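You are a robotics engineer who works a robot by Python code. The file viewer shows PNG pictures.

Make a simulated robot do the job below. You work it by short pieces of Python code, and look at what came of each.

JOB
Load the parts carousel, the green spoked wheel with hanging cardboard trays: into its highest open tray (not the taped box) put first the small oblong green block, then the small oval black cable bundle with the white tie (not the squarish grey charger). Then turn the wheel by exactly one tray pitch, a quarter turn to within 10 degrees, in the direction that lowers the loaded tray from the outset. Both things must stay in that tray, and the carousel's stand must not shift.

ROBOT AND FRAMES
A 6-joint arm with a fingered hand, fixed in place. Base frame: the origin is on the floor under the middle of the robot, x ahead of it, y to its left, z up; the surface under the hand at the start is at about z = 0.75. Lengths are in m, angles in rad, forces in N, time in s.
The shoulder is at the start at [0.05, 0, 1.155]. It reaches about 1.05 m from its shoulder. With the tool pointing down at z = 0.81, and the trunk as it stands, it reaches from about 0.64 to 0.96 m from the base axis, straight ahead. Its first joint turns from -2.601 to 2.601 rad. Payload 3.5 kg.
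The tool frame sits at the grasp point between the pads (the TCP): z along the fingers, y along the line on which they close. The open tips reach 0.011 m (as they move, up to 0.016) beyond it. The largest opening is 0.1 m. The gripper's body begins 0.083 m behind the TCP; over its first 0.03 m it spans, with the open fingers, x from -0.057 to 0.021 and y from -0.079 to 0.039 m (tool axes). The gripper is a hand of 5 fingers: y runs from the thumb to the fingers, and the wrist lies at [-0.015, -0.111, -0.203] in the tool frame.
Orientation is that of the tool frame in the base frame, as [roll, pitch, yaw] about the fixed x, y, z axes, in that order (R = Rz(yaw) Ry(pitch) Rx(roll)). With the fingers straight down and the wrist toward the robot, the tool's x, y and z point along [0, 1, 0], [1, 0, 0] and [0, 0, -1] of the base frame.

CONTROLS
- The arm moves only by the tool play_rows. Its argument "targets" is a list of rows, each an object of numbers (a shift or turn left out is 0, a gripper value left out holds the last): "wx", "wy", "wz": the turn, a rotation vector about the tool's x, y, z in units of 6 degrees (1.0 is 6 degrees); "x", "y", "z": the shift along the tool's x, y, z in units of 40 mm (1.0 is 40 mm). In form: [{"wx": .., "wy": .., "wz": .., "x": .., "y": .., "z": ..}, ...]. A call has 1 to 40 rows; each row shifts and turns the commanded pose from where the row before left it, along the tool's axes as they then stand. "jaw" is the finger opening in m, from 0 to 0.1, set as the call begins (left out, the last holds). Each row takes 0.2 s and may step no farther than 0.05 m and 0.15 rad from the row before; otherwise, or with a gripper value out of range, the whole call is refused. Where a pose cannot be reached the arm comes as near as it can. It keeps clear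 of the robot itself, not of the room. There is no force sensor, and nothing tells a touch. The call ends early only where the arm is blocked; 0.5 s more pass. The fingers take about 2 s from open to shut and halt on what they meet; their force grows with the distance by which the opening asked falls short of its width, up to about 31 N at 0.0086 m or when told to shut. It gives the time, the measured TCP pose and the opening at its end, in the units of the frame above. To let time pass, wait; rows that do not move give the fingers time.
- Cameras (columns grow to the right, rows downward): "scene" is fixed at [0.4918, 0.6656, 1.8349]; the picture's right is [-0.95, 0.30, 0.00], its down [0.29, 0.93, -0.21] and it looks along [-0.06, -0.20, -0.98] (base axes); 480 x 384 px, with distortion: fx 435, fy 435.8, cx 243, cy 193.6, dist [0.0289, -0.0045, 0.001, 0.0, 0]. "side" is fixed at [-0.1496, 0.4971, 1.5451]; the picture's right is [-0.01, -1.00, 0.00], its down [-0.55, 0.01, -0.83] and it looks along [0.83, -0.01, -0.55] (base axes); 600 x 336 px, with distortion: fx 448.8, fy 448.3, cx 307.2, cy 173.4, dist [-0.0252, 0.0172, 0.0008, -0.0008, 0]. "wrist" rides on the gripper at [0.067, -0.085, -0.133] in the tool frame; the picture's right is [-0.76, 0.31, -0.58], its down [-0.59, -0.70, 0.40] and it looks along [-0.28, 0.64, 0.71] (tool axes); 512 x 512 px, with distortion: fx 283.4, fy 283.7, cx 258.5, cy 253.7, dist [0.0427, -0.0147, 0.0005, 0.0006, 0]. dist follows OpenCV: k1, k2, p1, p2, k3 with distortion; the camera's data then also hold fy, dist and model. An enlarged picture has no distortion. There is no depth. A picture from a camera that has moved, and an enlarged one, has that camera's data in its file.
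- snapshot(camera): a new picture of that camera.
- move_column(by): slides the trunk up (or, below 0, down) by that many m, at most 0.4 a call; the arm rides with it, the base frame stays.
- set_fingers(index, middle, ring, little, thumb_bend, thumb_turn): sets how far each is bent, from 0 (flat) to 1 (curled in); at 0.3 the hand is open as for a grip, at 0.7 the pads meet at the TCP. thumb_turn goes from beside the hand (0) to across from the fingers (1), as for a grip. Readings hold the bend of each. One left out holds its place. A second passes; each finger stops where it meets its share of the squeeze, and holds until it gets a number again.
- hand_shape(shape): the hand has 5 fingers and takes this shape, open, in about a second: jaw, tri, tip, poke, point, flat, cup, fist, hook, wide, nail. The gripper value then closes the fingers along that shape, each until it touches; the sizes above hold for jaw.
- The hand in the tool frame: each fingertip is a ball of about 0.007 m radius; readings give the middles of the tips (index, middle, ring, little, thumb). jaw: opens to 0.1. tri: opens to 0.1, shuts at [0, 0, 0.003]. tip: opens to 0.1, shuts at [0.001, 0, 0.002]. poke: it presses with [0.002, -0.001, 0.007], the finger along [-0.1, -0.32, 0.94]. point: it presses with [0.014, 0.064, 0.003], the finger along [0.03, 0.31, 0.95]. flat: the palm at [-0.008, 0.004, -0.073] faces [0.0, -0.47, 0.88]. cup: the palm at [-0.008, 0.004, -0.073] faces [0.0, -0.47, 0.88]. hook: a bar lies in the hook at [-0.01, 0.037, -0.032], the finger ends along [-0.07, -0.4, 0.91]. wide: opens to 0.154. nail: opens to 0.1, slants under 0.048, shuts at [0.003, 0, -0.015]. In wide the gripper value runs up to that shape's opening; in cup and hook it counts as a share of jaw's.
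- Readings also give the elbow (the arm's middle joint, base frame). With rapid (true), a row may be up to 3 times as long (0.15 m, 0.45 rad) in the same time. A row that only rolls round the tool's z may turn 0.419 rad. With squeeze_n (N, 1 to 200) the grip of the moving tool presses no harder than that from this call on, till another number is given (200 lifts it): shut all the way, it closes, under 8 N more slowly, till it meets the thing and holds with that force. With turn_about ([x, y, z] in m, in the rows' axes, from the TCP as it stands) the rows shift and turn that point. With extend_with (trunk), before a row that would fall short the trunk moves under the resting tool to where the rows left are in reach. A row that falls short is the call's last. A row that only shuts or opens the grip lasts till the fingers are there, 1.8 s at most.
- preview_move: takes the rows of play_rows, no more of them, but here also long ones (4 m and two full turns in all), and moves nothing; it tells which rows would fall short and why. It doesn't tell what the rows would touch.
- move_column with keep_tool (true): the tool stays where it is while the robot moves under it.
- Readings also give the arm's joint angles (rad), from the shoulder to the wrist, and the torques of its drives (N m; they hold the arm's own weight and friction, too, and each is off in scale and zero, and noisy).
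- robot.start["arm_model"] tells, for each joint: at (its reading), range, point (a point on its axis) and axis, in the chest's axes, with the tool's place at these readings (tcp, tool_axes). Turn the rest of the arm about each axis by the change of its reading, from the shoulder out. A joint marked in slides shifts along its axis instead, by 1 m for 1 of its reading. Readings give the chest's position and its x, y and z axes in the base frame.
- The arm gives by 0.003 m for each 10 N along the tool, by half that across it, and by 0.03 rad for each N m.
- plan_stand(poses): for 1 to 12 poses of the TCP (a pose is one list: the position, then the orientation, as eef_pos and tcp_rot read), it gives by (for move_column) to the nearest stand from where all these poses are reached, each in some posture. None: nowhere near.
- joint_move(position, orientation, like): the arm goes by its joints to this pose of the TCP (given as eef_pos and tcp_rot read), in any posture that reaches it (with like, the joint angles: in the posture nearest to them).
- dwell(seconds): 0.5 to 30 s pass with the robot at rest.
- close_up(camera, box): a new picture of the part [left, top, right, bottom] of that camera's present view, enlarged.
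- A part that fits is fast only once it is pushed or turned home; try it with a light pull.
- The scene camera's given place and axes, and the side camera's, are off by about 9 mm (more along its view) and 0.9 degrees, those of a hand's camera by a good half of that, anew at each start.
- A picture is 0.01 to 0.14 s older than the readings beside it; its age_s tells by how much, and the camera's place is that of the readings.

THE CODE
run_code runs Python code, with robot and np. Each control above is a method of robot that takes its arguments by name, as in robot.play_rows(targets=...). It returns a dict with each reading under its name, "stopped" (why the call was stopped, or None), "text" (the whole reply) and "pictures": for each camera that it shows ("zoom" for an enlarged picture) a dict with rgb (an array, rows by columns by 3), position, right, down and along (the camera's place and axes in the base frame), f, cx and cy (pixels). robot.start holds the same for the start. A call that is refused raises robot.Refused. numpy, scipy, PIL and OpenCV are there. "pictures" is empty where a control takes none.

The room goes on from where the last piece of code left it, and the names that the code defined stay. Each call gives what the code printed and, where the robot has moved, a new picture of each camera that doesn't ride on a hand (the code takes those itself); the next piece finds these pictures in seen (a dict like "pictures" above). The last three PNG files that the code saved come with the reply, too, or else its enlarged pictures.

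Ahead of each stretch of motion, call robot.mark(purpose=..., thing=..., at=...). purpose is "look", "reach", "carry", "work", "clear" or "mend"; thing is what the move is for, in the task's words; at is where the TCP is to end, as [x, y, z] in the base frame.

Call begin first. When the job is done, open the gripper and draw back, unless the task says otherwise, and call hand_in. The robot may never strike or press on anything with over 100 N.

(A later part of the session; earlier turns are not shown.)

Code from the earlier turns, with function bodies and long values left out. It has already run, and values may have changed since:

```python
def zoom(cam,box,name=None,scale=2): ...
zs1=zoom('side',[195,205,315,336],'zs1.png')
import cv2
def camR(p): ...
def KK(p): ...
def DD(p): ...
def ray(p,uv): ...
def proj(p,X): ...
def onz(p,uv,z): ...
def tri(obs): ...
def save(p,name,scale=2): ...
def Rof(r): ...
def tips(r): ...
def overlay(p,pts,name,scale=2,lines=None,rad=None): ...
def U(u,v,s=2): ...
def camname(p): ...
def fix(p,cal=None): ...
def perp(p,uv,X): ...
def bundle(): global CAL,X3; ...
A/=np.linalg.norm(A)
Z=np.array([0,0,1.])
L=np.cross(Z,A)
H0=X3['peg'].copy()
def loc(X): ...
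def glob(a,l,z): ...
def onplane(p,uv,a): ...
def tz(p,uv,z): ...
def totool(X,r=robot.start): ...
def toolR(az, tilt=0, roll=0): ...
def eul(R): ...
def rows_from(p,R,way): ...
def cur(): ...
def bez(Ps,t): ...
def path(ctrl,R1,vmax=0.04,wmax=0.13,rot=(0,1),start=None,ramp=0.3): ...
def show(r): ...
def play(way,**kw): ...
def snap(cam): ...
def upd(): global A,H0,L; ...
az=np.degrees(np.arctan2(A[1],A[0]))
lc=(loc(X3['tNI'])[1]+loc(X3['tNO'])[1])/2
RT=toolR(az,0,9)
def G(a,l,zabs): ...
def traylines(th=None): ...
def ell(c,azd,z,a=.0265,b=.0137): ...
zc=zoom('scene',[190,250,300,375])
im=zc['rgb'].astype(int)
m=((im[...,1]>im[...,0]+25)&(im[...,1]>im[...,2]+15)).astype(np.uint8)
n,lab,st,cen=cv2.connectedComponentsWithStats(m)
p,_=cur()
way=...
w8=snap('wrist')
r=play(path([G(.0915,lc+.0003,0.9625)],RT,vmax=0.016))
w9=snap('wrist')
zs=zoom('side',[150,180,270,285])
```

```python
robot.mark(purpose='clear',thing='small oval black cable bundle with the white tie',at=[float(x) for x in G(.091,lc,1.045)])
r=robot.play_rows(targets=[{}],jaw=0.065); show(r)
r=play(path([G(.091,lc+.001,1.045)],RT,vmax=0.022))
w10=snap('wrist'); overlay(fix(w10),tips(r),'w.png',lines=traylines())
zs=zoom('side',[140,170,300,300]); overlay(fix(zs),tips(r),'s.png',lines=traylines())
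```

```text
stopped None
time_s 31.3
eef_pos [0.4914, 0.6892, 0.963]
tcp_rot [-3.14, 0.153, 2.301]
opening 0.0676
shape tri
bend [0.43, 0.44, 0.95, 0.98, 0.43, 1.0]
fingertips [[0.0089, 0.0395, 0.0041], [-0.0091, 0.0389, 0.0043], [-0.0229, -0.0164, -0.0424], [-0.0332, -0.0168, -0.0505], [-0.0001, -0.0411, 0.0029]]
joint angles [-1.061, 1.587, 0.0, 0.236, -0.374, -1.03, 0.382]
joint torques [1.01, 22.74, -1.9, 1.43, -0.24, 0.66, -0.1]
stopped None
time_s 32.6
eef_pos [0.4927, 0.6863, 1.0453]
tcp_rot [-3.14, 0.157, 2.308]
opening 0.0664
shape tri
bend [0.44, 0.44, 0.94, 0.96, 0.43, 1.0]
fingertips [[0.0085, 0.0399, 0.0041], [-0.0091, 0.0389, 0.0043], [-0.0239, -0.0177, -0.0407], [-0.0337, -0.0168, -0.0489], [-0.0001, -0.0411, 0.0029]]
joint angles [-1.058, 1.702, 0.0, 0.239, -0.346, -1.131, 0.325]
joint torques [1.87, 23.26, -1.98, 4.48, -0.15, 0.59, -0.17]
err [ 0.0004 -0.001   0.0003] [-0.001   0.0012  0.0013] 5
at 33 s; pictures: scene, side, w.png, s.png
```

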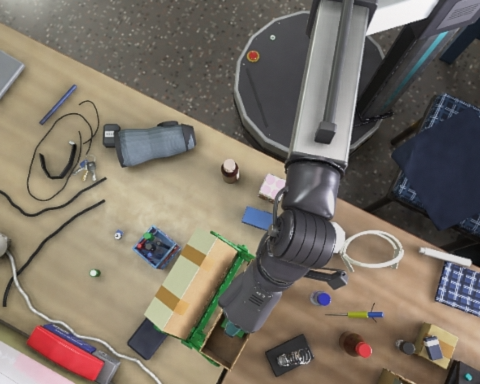

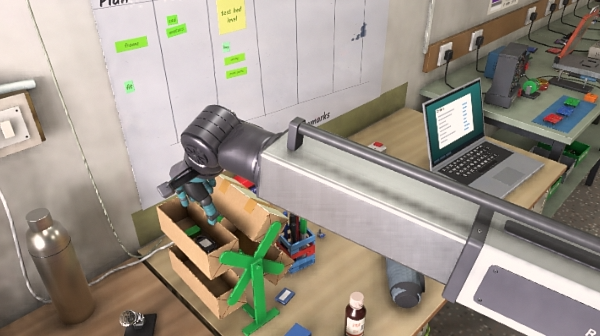

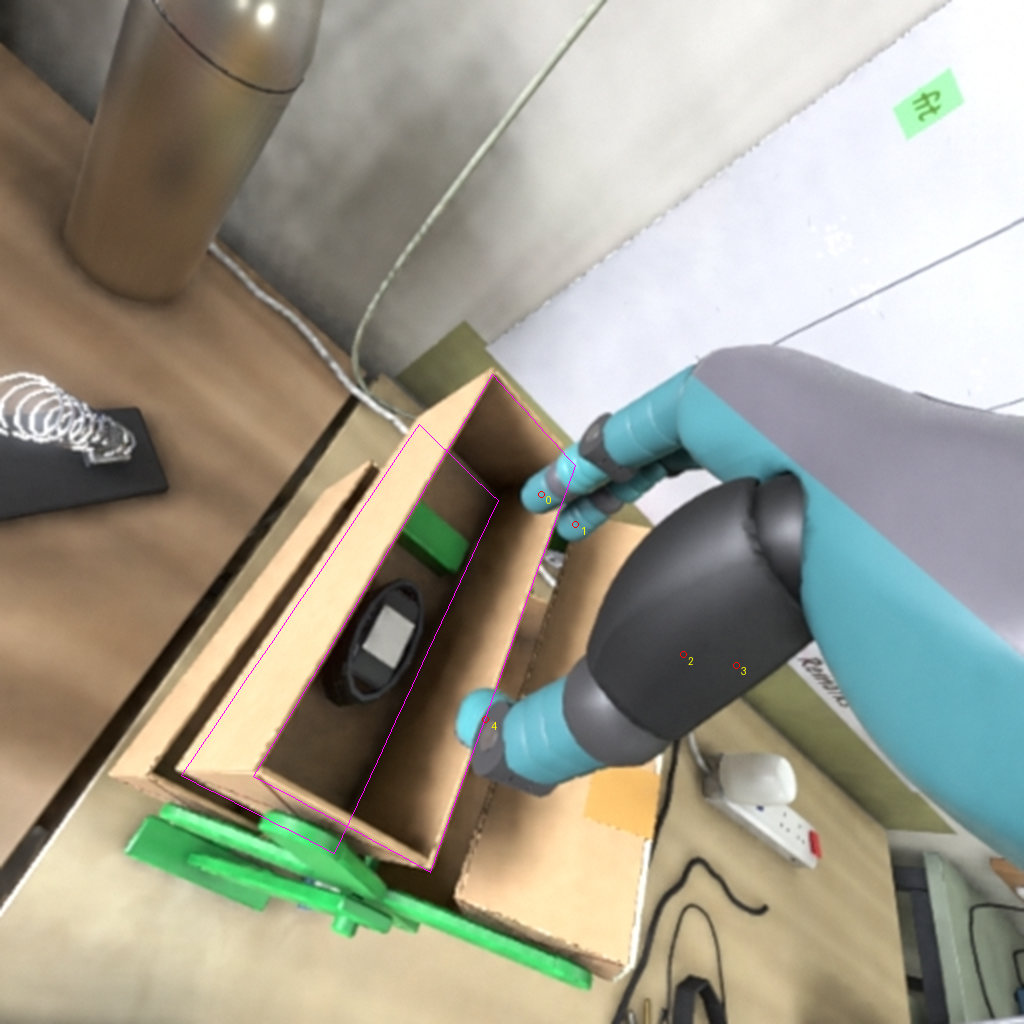

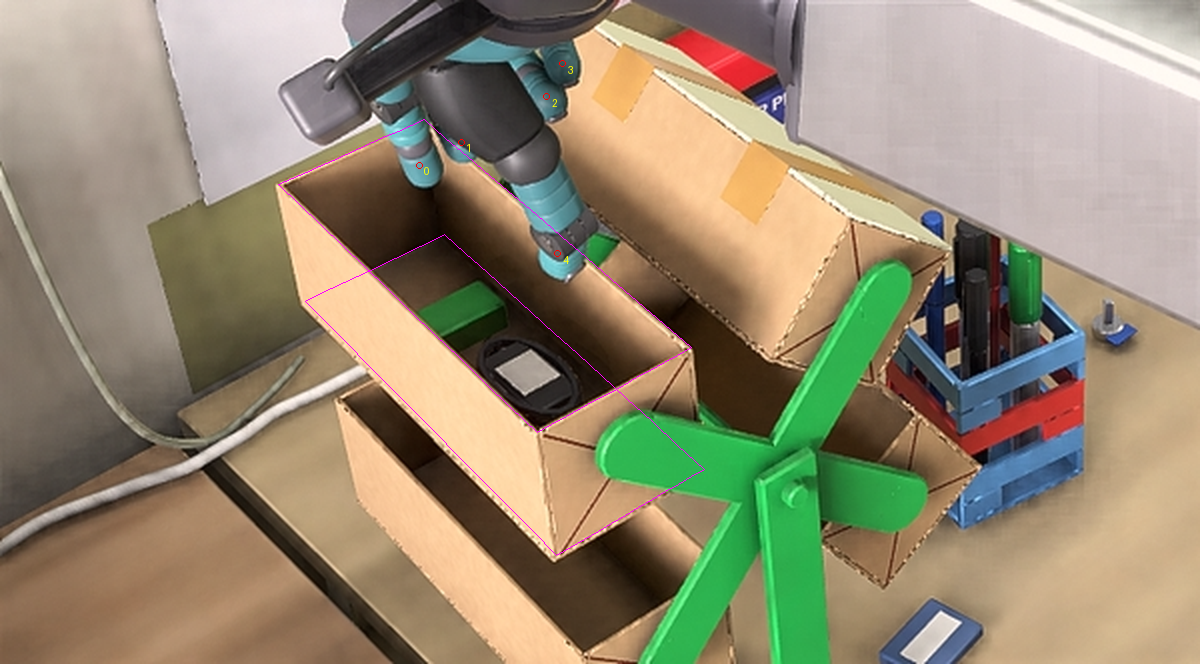

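```python
robot.mark(purpose='reach',thing='spoke of the carousel wheel',at=[float(x) for x in glob(0.0,0.04,0.06)])
r=robot.hand_shape(shape='point'); show(r)
zsA=zoom('side',[200,205,320,336]); zsF=zoom('side',[230,280,310,336])
from scipy import ndimage
def gmask(p):
    im=p['rgb'].astype(float); return (im[...,1]-np.maximum(im[...,0],im[...,2]))/(im[...,1]+15)
def cross(th,a=0.0125,R=0.081,w=0.0131,c=(0,0),ks=(0,1,2,3)):
    out=[]
    for k in ks:
        t=np.radians(th+90*k); u=np.array([np.cos(t),np.sin(t)]); v=np.array([-u[1],u[0]])
        pts=[u*w+v*w,u*R+v*w]+[u*R+w*(np.cos(s)*v+np.sin(s)*u) for s in np.linspace(0,np.pi,10)]+[u*w-v*w]
        out.append(np.array([glob(a,q[0]+c[0],q[1]+c[1]) for q in pts]))
    return out
def fitwheel(p,th0,ks=(0,1,2,3),free=False,c=(0,0)):
    g=(gmask(p)>0.25).astype(float); g=ndimage.gaussian_filter(g,1.0); q=fix(p)
    def score(x):
        th=x[0]; cc=np.array(x[1:3])*1e-3 if free else np.array(c); s=0
        for k in ks:
            t=np.radians(th+90*k); u=np.array([np.cos(t),np.sin(t)]); v=np.array([-u[1],u[0]])
            rr,ss=np.meshgrid(np.linspace(.045,.080,15),np.linspace(-.024,.024,97)); Q=cc+rr.reshape(-1,1)*u+ss.reshape(-1,1)*v
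            uv=proj(q,H0+0.015*A+np.outer(Q[:,0],L)+np.outer(Q[:,1],Z))
            m=ndimage.map_coordinates(g,[uv[:,1],uv[:,0]],order=1); s+=np.mean(m*np.exp(-(ss.ravel()/.012)**2))
        return -s
    from scipy.optimize import minimize
    ths=np.arange(th0-15,th0+15,.25); b=ths[np.argmin([score([t,0,0]) for t in ths])]
    if free: return minimize(score,[b,0,0],method='Nelder-Mead',options=dict(initial_simplex=[[b,0,0],[b+1,0,0],[b,1,0],[b,0,1]])).x
    return b
print(fitwheel(zsA,42),fitwheel(zsA,42,free=True),fitwheel(zs1,42,free=True))
overlay(fix(zsA),None,'s.png',lines=cross(42.4))
w11=snap('wrist'); overlay(fix(w11),tips(r),'w.png',lines=traylines()+cross(42.4))
zs=zoom('side',[150,140,270,240]); overlay(fix(zs),tips(r),'z.png')
```

```text
stopped None
time_s 34.2
eef_pos [0.4929, 0.6863, 1.0449]
tcp_rot [-3.14, 0.157, 2.308]
opening 0.0932
shape point
bend [0.25, 0.97, 0.96, 0.95, 0.93, 0.59]
fingertips [[0.014, 0.0647, -0.0043], [-0.0087, -0.0179, -0.0399], [-0.0231, -0.0205, -0.0428], [-0.035, -0.0184, -0.0474], [0.018, 0.0322, -0.024]]
joint angles [-1.058, 1.702, 0.0, 0.239, -0.346, -1.131, 0.326]
joint torques [1.11, 22.57, -1.88, 4.44, -0.22, 0.61, -0.14]
43.0 [42.9168  0.1819  0.619 ] [43.0842  0.0704  0.4497]
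at 34 s; pictures: scene, side, s.png, w.png, z.png
```

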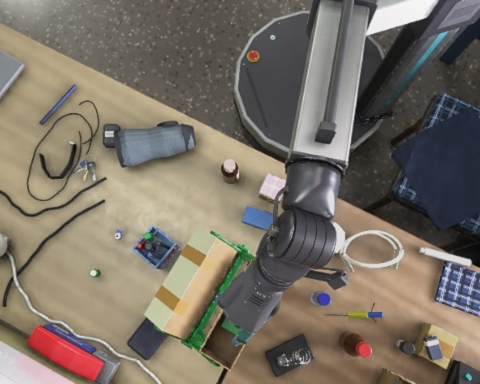

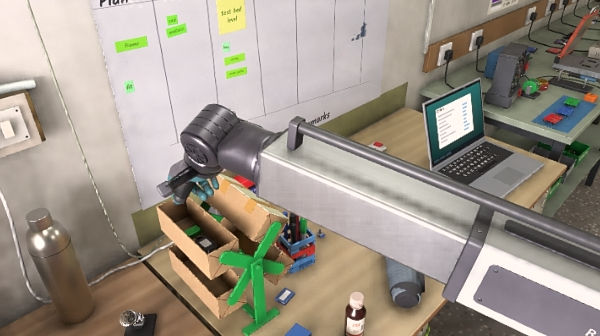

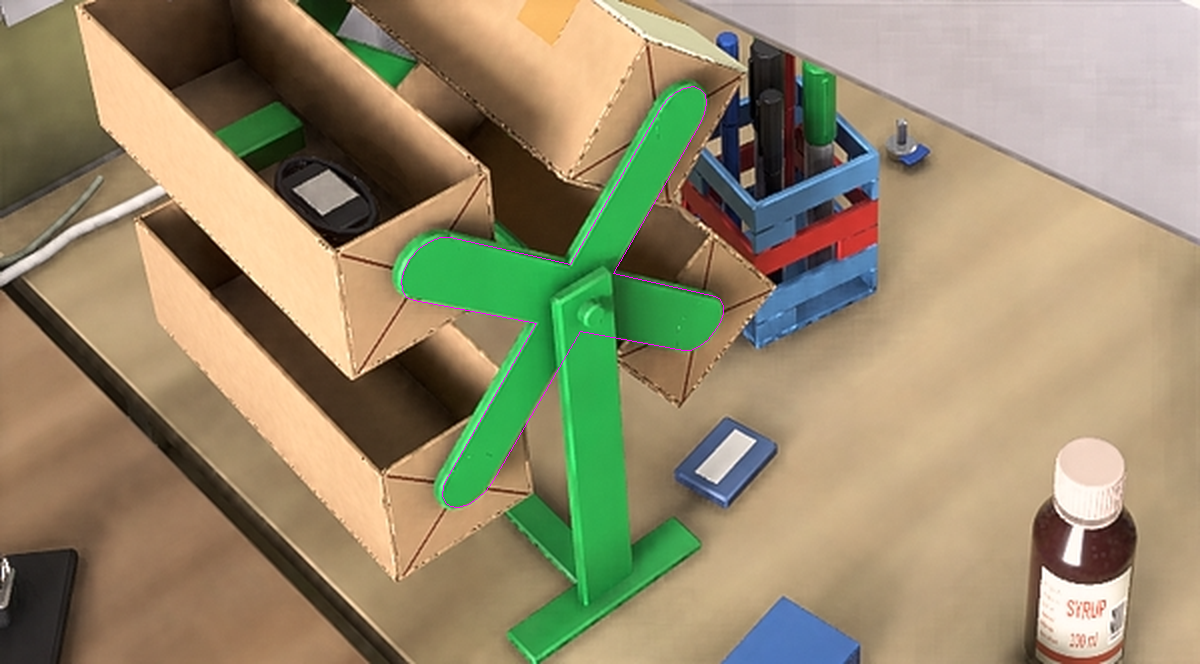

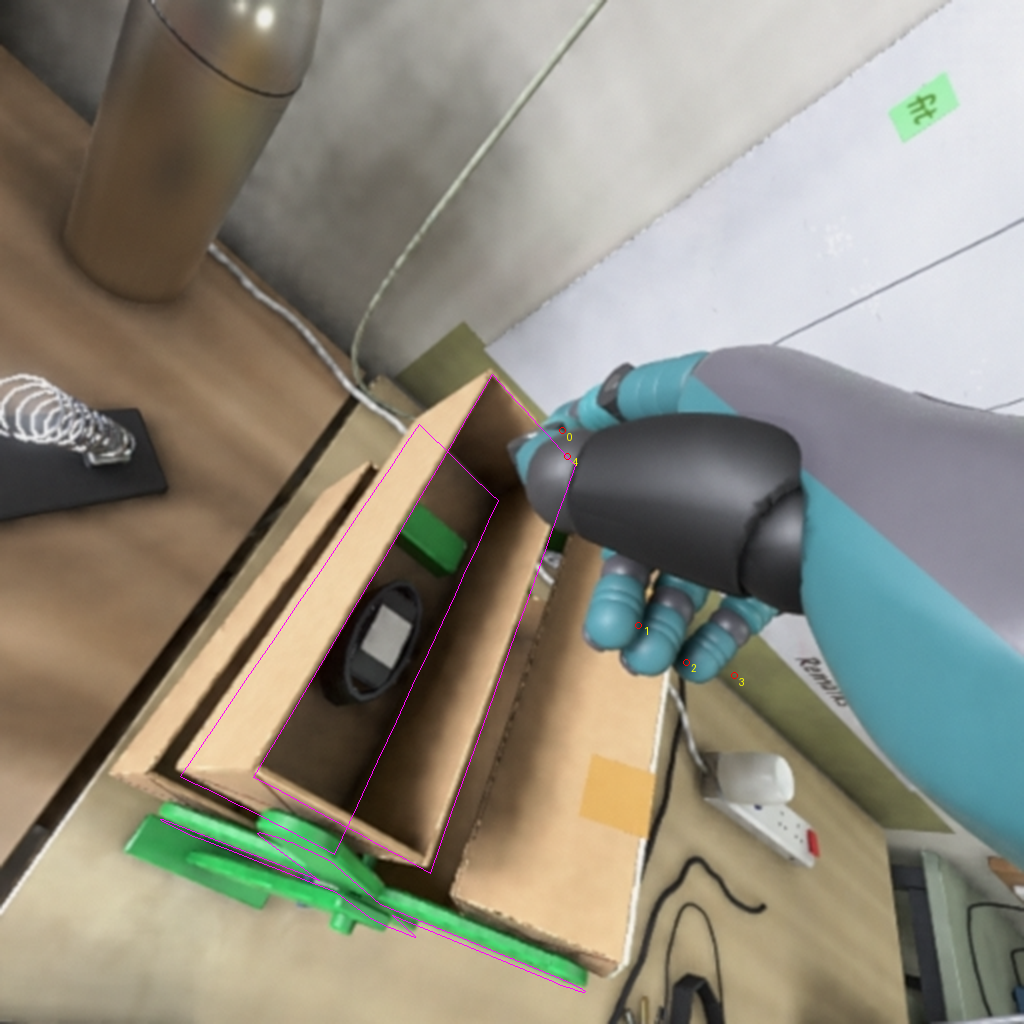

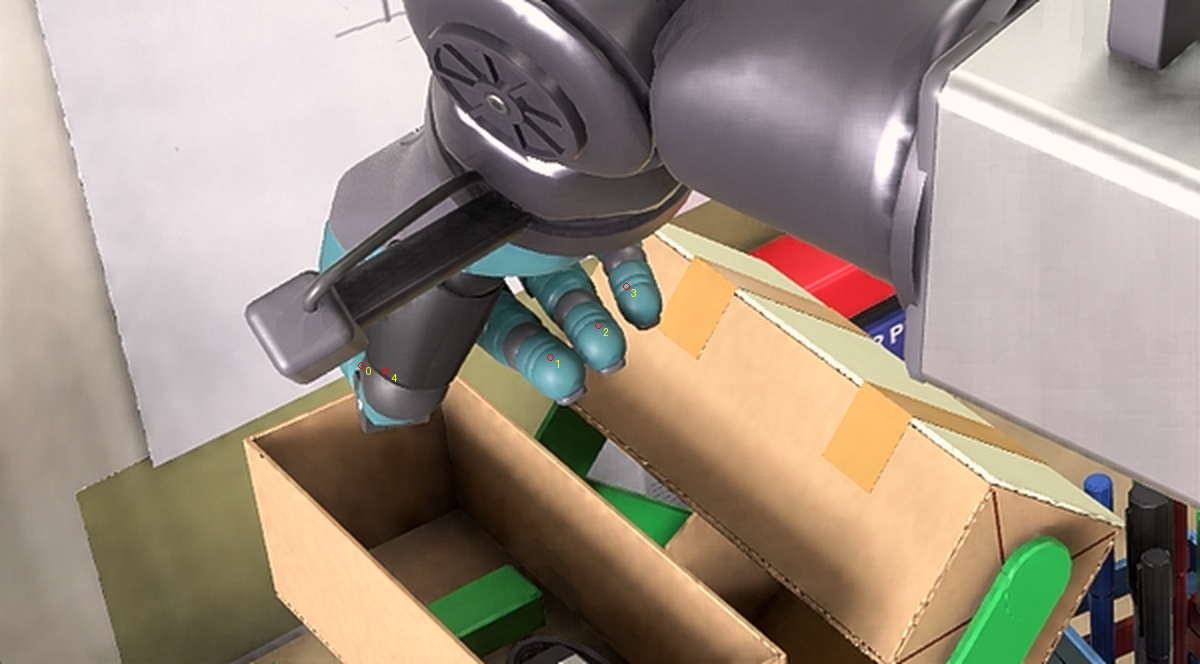

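```python
TIP=np.array([0.014,0.0645,-0.004])
RP=toolR(az,30,0)
def ball(th,r,off,a):
    t=np.radians(th); return glob(a,r*np.cos(t)-off*np.sin(t),r*np.sin(t)+off*np.cos(t))
def tcp_for(B,R=None): R=RP if R is None else R; return B-R@TIP
p,R=cur(); B0=p+R@TIP; Bpre=ball(43,.076,.032,.006)
print(loc(B0),loc(Bpre))
wb=path([glob(.10,.065,.155),glob(-.01,.04,.165),Bpre+[0,0,.03]-.012*A,Bpre],RP,vmax=0.03,wmax=.09,rot=(.15,.85),start=(B0,R))
way=[(b-S@TIP,S) for b,S in wb]
hand=np.array([[.014,.0645,-.004],[.018,.032,-.024],[.02,.012,-.015],[.015,-.02,-.03],[-.009,-.018,-.04],[-.01,.0,-.025],[-.01,.025,-.035],[-.028,.02,-.035],[-.046,.015,-.045],[-.035,-.018,-.047],[0,-.05,-.06],[.07,-.09,-.14],[-.015,-.111,-.203]])
boxes=[(np.array([.0125,.027,.016]),np.array([.215,.093,.079])),(np.array([.0125,-.096,.01]),np.array([.215,-.005,.099])),(np.array([0,-.013,-.17]),np.array([.012,.013,.016]))]
for q,S in way:
    pts=np.array([loc(x) for x in q+hand@S.T]); d=np.array([np.linalg.norm(np.maximum(0,np.maximum(lo-pts,pts-hi)),axis=1) for lo,hi in boxes]).min(0)
    print(pts[0],'min',d.argmin(),round(d.min(),3),round(d[1:].min(),3))
arc=[(tcp_for(ball(t,.07,.02,.011)),RP) for t in (43,20,0,-20,-47)]
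print(robot.preview_move(targets=rows_from(*cur(),way+arc))['text'])
```

```text
[0.1553 0.0744 0.1252] [0.006  0.0338 0.0752]
[0.1496 0.0734 0.1281] min 0 0.049 0.059
[0.138  0.0713 0.1331] min 0 0.054 0.064
[0.1203 0.0678 0.1389] min 0 0.06 0.069
[0.0988 0.0633 0.1437] min 0 0.065 0.069
[0.077  0.0584 0.146 ] min 0 0.067 0.068
[0.0551 0.0532 0.1455] min 2 0.064 0.064
[0.0339 0.0476 0.141 ] min 0 0.062 0.063
[0.015  0.0419 0.1305] min 0 0.052 0.064
[0.003  0.037  0.1124] min 0 0.035 0.059
[0.0013 0.0346 0.0938] min 0 0.019 0.052
[0.0039 0.0339 0.0814] min 0 0.009 0.047
[0.006  0.0338 0.0752] min 0 0.007 0.045
would fall short: row 9, 10 (row 9: joint 3 at its end (1 is at the shoulder); short by 0.005 m and 0.017 rad; another posture of the arm reaches the last pose; with extend_with the robot looks for a place from which the rows are in reach)
fingertips at the last pose, as now bent (base frame): [[0.432, 0.635, 0.883], [0.381, 0.558, 0.873], [0.388, 0.545, 0.876], [0.396, 0.537, 0.879], [0.401, 0.613, 0.884]]
at 34 s; pictures: scene, side
```

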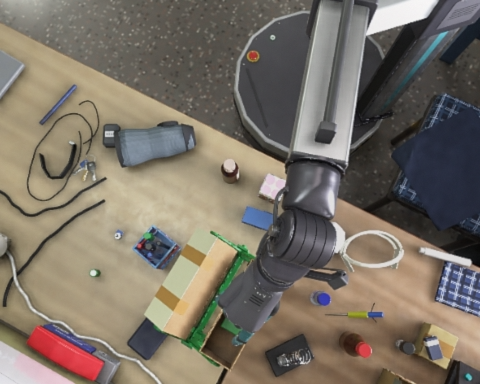

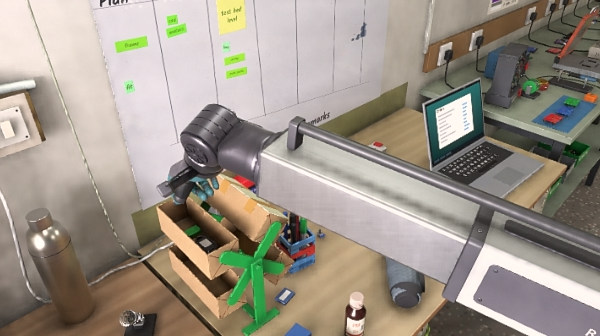

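```python
RP=toolR(az-8,22,0)
wb=path([glob(.10,.065,.15),glob(-.005,.04,.155),Bpre+[0,0,.03]-.008*A,Bpre],RP,vmax=0.03,wmax=.09,rot=(.15,.85),start=(B0,R))
way=[(b-S@TIP,S) for b,S in wb]
for q,S in way:
    pts=np.array([loc(x) for x in q+hand@S.T]); d=np.array([np.linalg.norm(np.maximum(0,np.maximum(lo-pts,pts-hi)),axis=1) for lo,hi in boxes]).min(0)
    print(pts[0],'min',d.argmin(),round(d.min(),3),round(d[1:].min(),3),'boom',round(np.linalg.norm(q+S@hand[-1]-[.05,0,1.155]),3))
arc=[(tcp_for(ball(t,.07,.02,.011)),RP) for t in (43,20,0,-20,-47)]+[(tcp_for(ball(-47,.07,.035,-.02)),RP)]
print(robot.preview_move(targets=rows_from(*cur(),way+arc))['text'])
```

```text
[0.1465 0.0729 0.1288] min 0 0.05 0.06 boom 0.713
[0.1274 0.0692 0.1347] min 0 0.056 0.066 boom 0.695
[0.1002 0.0634 0.1398] min 0 0.061 0.067 boom 0.652
[0.0722 0.0569 0.1414] min 0 0.062 0.064 boom 0.609
[0.0446 0.0498 0.1381] min 0 0.059 0.061 boom 0.566
[0.0193 0.0423 0.1272] min 0 0.048 0.062 boom 0.527
[0.0042 0.036  0.1047] min 0 0.027 0.055 boom 0.502
[0.004  0.034  0.0847] min 0 0.01 0.047 boom 0.501
[0.006  0.0338 0.0752] min 0 0.007 0.043 boom 0.504
every row is in reach
fingertips at the last pose, as now bent (base frame): [[0.402, 0.622, 0.894], [0.34, 0.553, 0.896], [0.345, 0.54, 0.899], [0.353, 0.53, 0.902], [0.368, 0.605, 0.9]]
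at 34 s; pictures: scene, side
```

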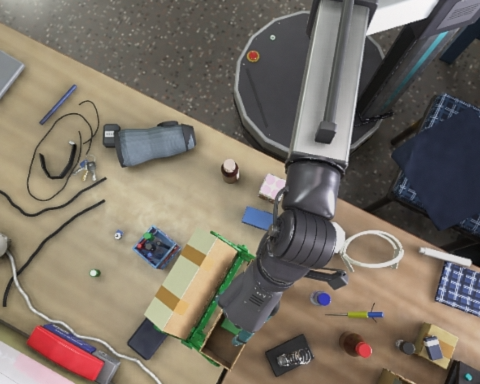

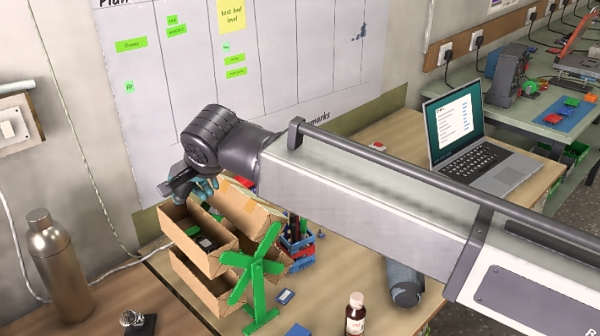

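```python
wb=path([glob(.10,.065,.15),glob(-.005,.04,.155),Bpre+[0,0,.03]-.008*A,Bpre],RP,vmax=0.024,wmax=.09,rot=(.15,.85),start=(B0,R))
way=[(b-S@TIP,S) for b,S in wb]
robot.mark(purpose='reach',thing='spoke of the carousel wheel',at=[float(x) for x in way[-1][0]])
r=play(way); print('ball',loc(tips(r)[0]))
w12=snap('wrist'); overlay(fix(w12),tips(r),'w.png',lines=traylines()+cross(43))
zs=zoom('side',[195,205,305,305]); overlay(fix(zs),tips(r)[:1],'s.png',lines=cross(43),rad=.007)
zc=zoom('scene',[225,222,290,274]); overlay(fix(zc),tips(r)[:1],'z.png',rad=.007)
```

```text
stopped None
time_s 36.8
eef_pos [0.4076, 0.5662, 0.9687]
tcp_rot [2.754, 0.0, 2.164]
opening 0.0
shape point
bend [0.25, 1.0, 1.0, 1.0, 1.0, 0.87]
fingertips [[0.0143, 0.0626, -0.003], [-0.0089, -0.0194, -0.045], [-0.0226, -0.0216, -0.0509], [-0.0346, -0.0191, -0.0533], [0.0169, 0.0296, -0.0244]]
joint angles [-1.121, 1.491, 0.0, 0.023, -0.761, -0.674, 0.934]
joint torques [0.96, 16.98, -1.94, -1.21, -0.28, 0.55, -0.15]
err [0.0004 0.0005 0.    ] [ 0.002  -0.003  -0.0028] 11
ball [0.0052 0.0342 0.0738]
at 37 s; pictures: scene, side, w.png, s.png, z.png
```

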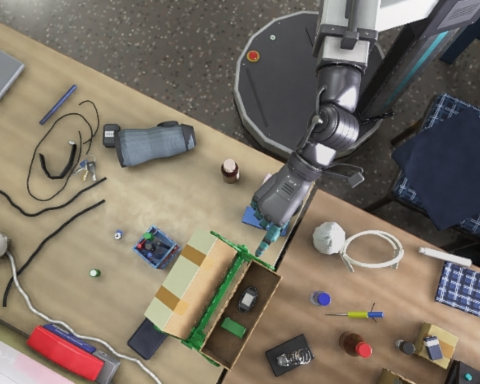

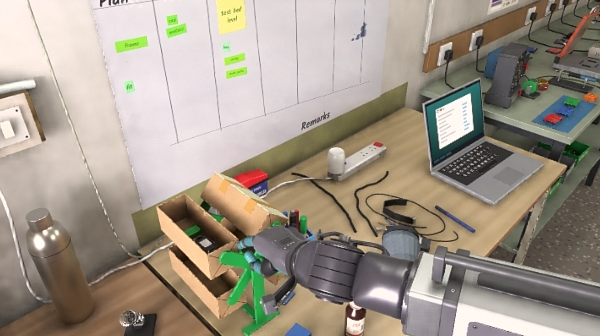

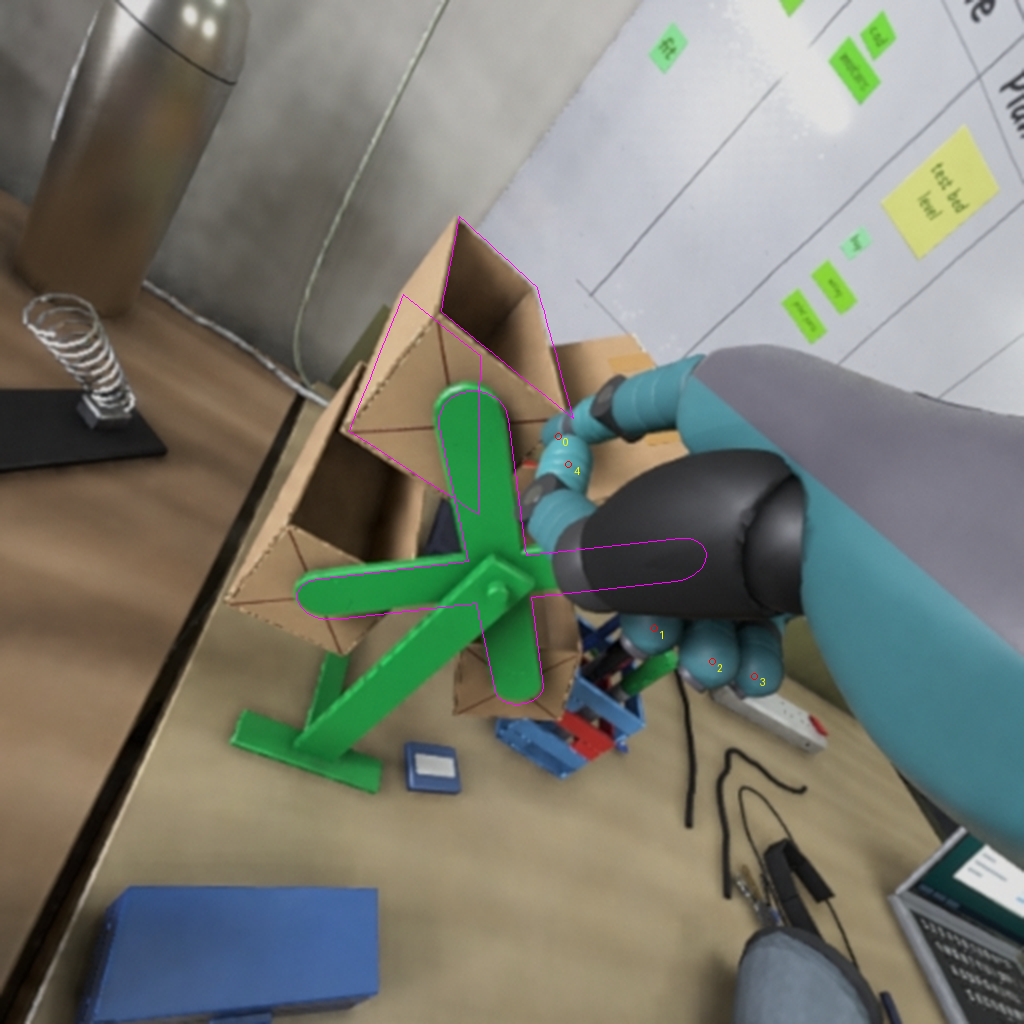

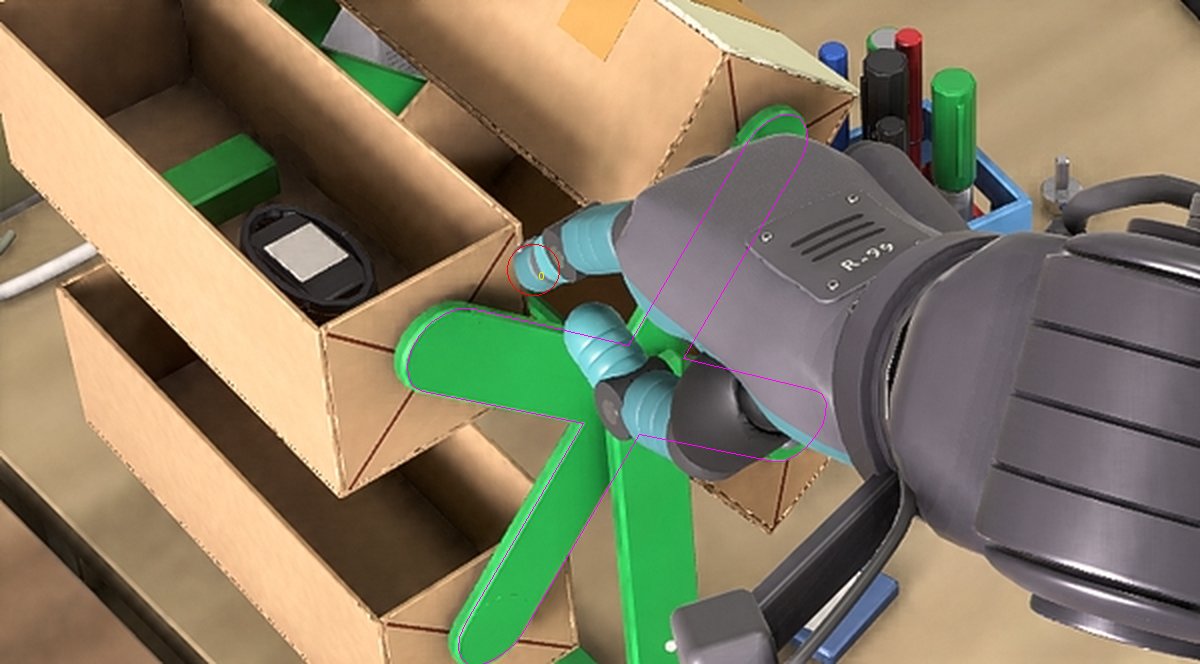

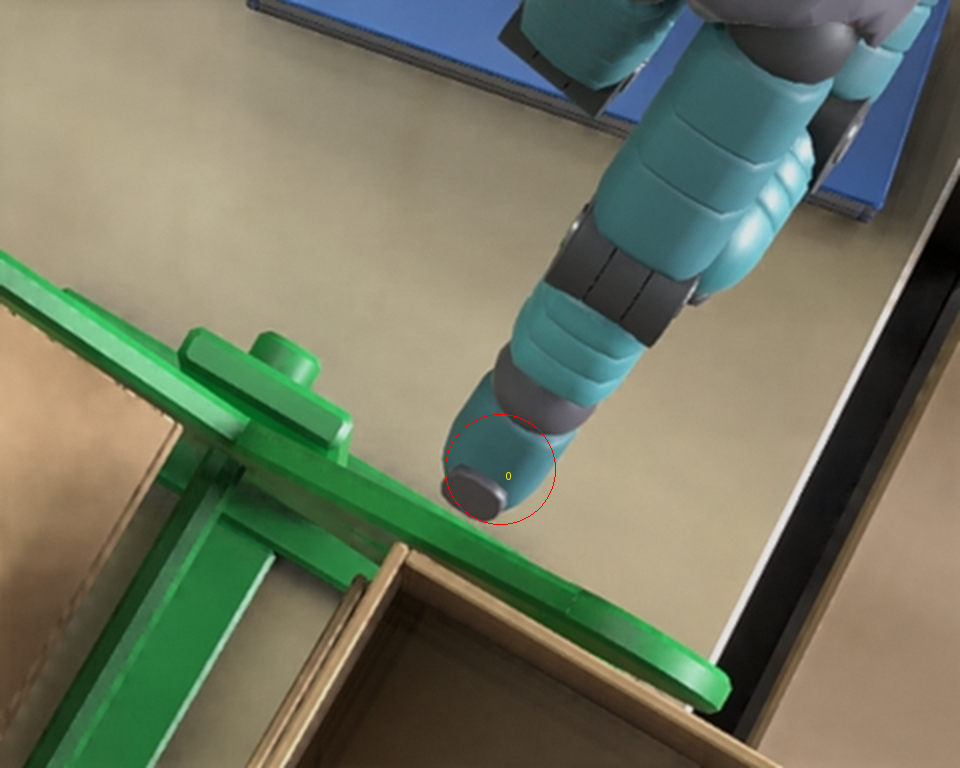

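```python
p,R=cur(); TIP=R.T@(glob(.0048,.0338,.0738)-p); print(TIP)
def rr(th): return float(np.interp(th,[-47,-15,43],[.067,.064,.075]))
AB=0.0109
wb=[ball(43,.0755,.028,.0095),ball(43,.075,.024,AB),ball(43,.075,.021,AB)]+[ball(t,rr(t),.020,AB) for t in (41,38,34.5,31,27.5,24.5,23)]
way=[(tcp_for(b),RP) for b in wb]
robot.mark(purpose='work',thing='carousel wheel',at=[float(x) for x in tcp_for(ball(-47,rr(-47),.02,AB))])
r=play(way); print('ball',loc(np.array(r['eef_pos'])+Rof(r)@TIP),loc(wb[-1]))
def look(th):
    global zs,zc,ww
    ww=snap('wrist'); overlay(fix(ww),tips(r)[:1],'w.png',lines=cross(th))
    zs=zoom('side',[170,205,320,336]); overlay(fix(zs),np.array([X3[k] for k in('footL','footR','footR2','peg')]),'s.png',lines=cross(th))
    zc=zoom('scene',[225,222,300,282]); overlay(fix(zc),np.array([X3['peg'],np.array(r['eef_pos'])+Rof(r)@TIP]),'z.png',rad=.007)
look(23)
```

```text
[ 0.0138  0.0622 -0.0031]
stopped None
time_s 39.3
eef_pos [0.3956, 0.5883, 0.9407]
tcp_rot [2.754, 0.0, 2.164]
opening 0.0
shape point
bend [0.26, 1.0, 1.0, 1.0, 1.0, 0.87]
fingertips [[0.0143, 0.063, -0.0031], [-0.0089, -0.0194, -0.045], [-0.0226, -0.0216, -0.0509], [-0.0346, -0.0191, -0.0533], [0.0169, 0.0296, -0.0244]]
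joint angles [-1.159, 1.442, 0.0, 0.04, -0.836, -0.667, 1.033]
joint torques [1.18, 16.35, -1.72, -1.6, -0.34, 0.66, -0.09]
err [-0.0005  0.0004 -0.0006] [ 0.002  -0.003  -0.0028] 10
ball [0.0107 0.0582 0.0458] [0.0109 0.0577 0.0462]
at 39 s; pictures: scene, side, w.png, s.png, z.png
```

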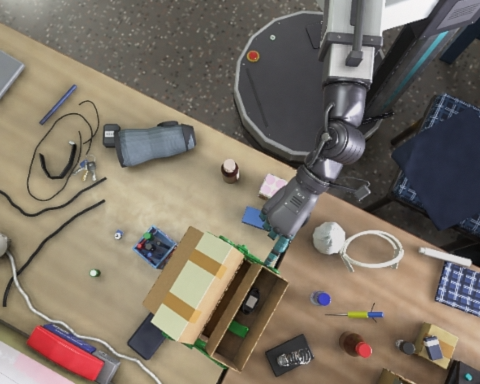

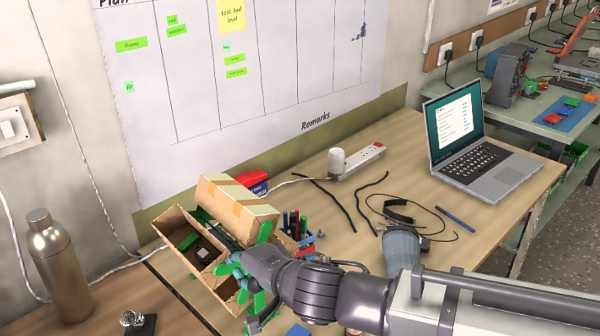

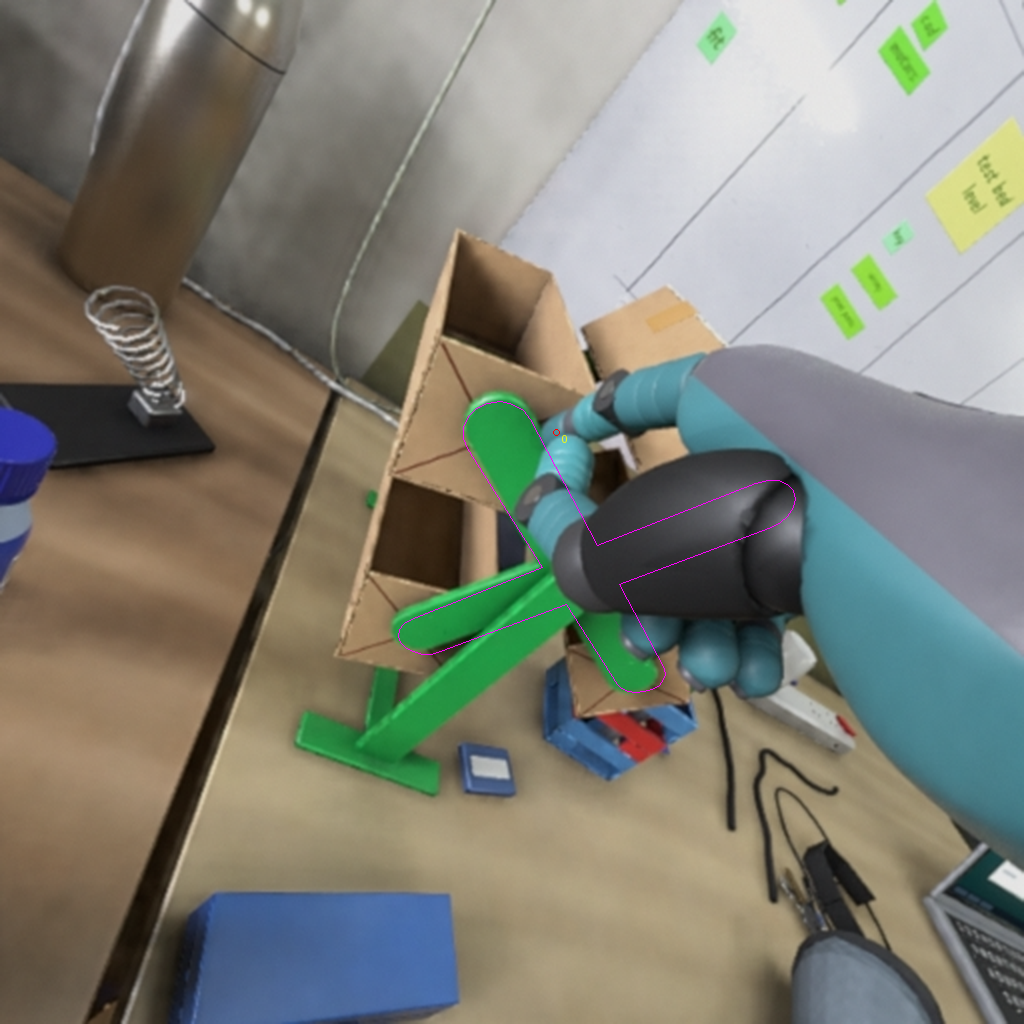

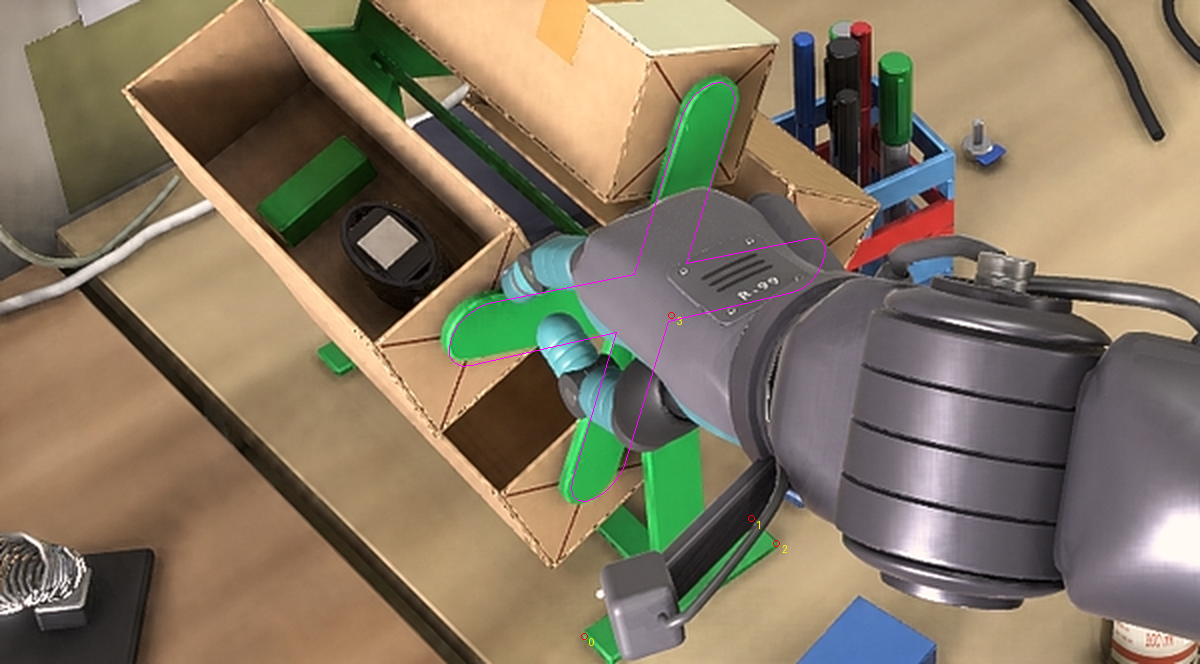

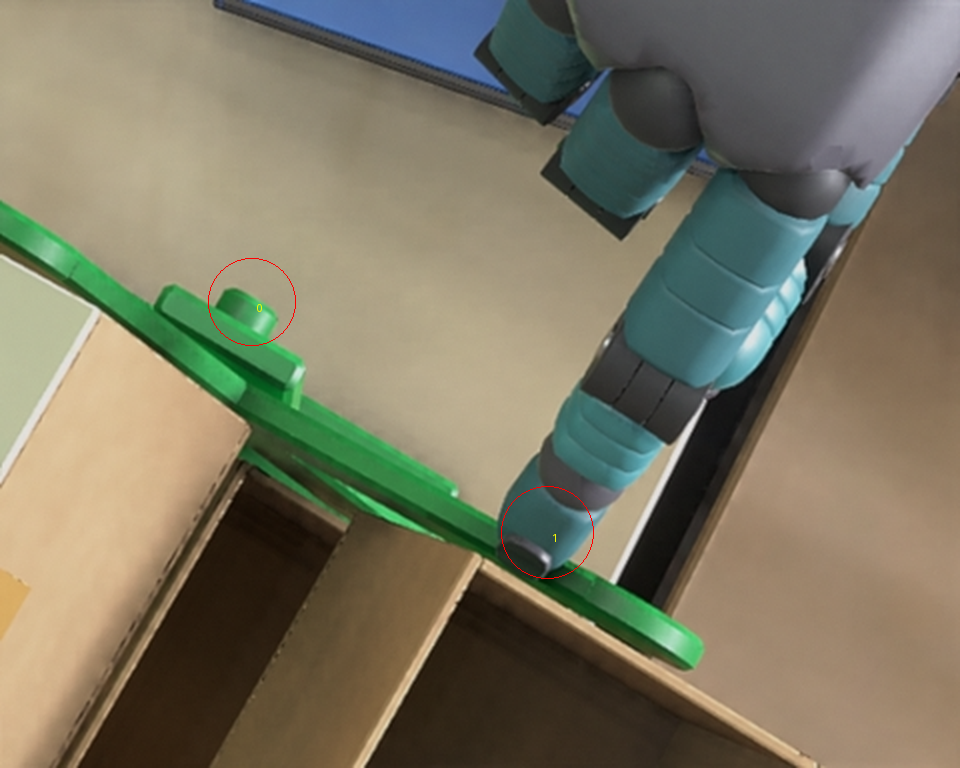

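```python
def ang(p,u1,u2,a=0.020):
    q1=onplane(p,U(*u1),a);q2=onplane(p,U(*u2),a);d=q2-q1; return q1[1:],q2[1:],round(float(np.degrees(np.arctan2(d[2],d[1]))),1),round(float(np.linalg.norm(d)),4)
print('loaded rim',ang(zs,(518,224),(375,345)),'wall',ang(zs,(375,345),(440,435)))
print('loaded rim far',ang(zs,(258,-8),(123,92),.2075))
print('tray4 wall',ang(zs,(503,495),(554,567)))
print('taped top',ang(zs,(778,42),(650,56)),ang(zs,(650,56),(607,201)))
print('loaded wall wrist',ang(ww,(442,337),(390,474)),'t4',ang(ww,(369,571),(337,656)))
print(fitwheel(zs,23,ks=(0,1,3)))
zz=zoom('wrist',[160,100,340,350],'zz.png')
zy=zoom('scene',[140,220,300,380],'zy.png')
```

```text
loaded rim (array([0.0496, 0.0646]), array([0.1112, 0.0465]), -16.4, 0.0643) wall (array([0.1112, 0.0465]), array([ 0.0924, -0.0132]), -107.5, 0.0626)
loaded rim far (array([0.0495, 0.0633]), array([0.1124, 0.0455]), -15.8, 0.0654)
tray4 wall (array([ 0.0705, -0.0634]), array([ 0.0524, -0.1208]), -107.4, 0.0602)
taped top (array([-0.0725,  0.0825]), array([-0.0128,  0.108 ]), 23.1, 0.0649) (array([-0.0128,  0.108 ]), array([0.0113, 0.052 ]), -66.7, 0.0609)
loaded wall wrist (array([0.111 , 0.0452]), array([ 0.094 , -0.0129]), -106.3, 0.0605) t4 (array([ 0.0726, -0.0622]), array([ 0.0542, -0.121 ]), -107.4, 0.0616)
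25.0
at 39 s; pictures: zz.png, zy.png
```

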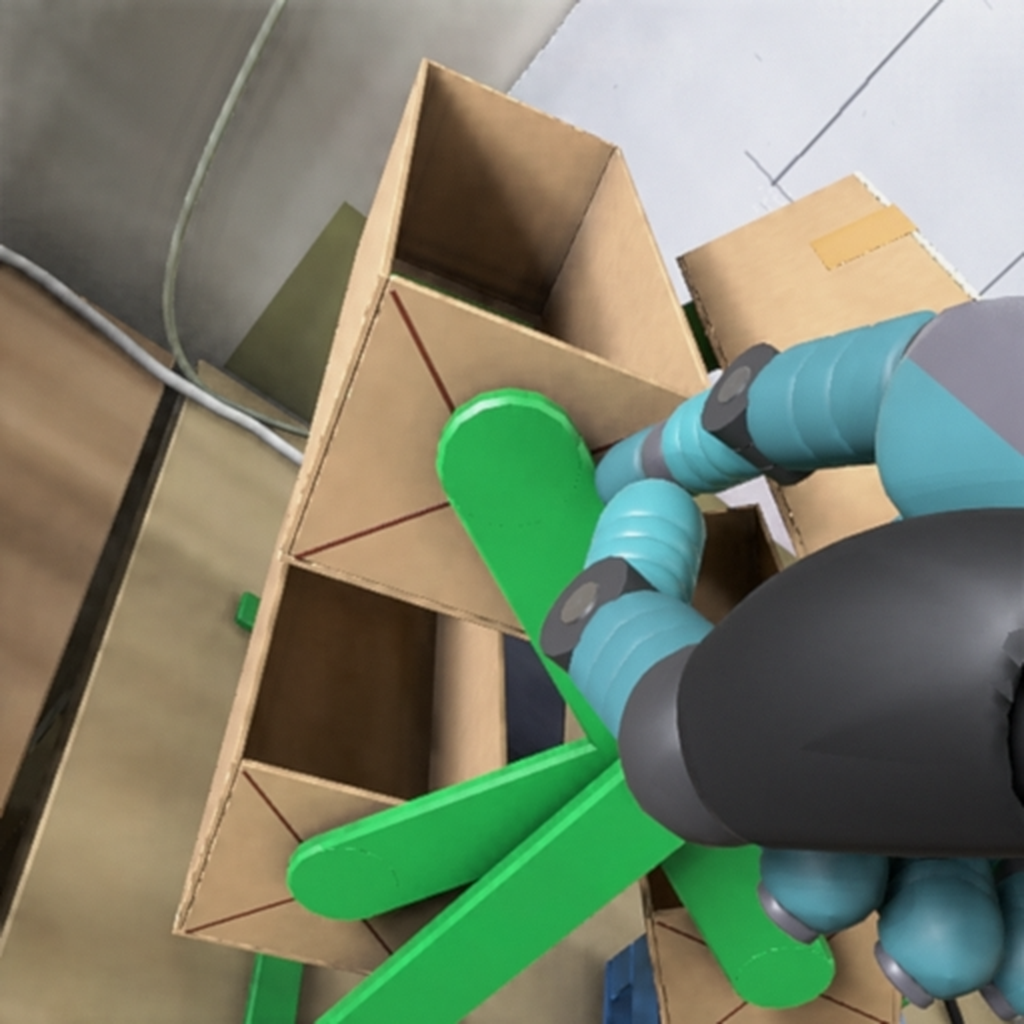

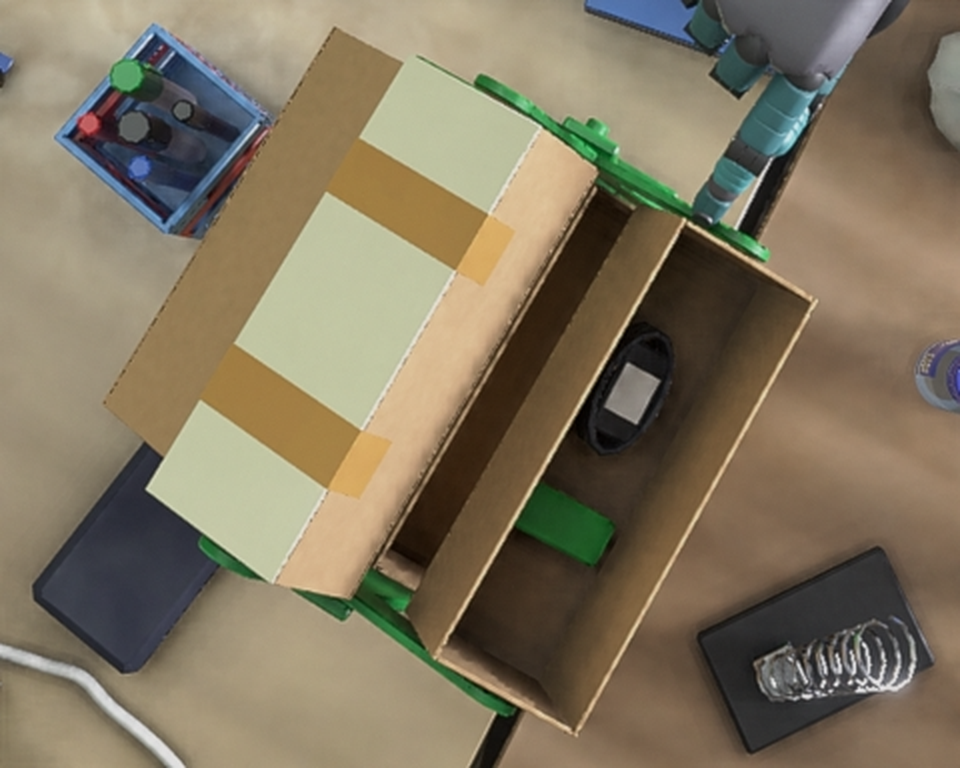

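```python
AB=0.0107
wb=[ball(t,rr(t),.020,AB) for t in (21,18,14.5,11,7.5,4.5,3)]
r=play([(tcp_for(b),RP) for b in wb]); print('ball',loc(np.array(r['eef_pos'])+Rof(r)@TIP),loc(wb[-1]))
look(5); zy=zoom('scene',[140,220,310,380],'zy.png')
```

```text
stopped None
time_s 41.2
eef_pos [0.3893, 0.5926, 0.9187]
tcp_rot [2.76, 0.005, 2.175]
opening 0.0
shape point
bend [0.26, 1.0, 1.0, 1.0, 1.0, 0.87]
fingertips [[0.0137, 0.0621, -0.0044], [-0.0089, -0.0194, -0.045], [-0.0226, -0.0216, -0.0509], [-0.0346, -0.0191, -0.0533], [0.0169, 0.0296, -0.0244]]
joint angles [-1.171, 1.401, 0.0, 0.047, -0.873, -0.649, 1.077]
joint torques [1.38, 17.23, -1.75, -2.54, -0.28, 0.42, -0.17]
err [-0.0009 -0.0015  0.0001] [-0.0055 -0.0009  0.0082] 7
ball [0.0091 0.0664 0.0234] [0.0107 0.0663 0.0235]
at 41 s; pictures: scene, side, s.png, z.png, zy.png
```

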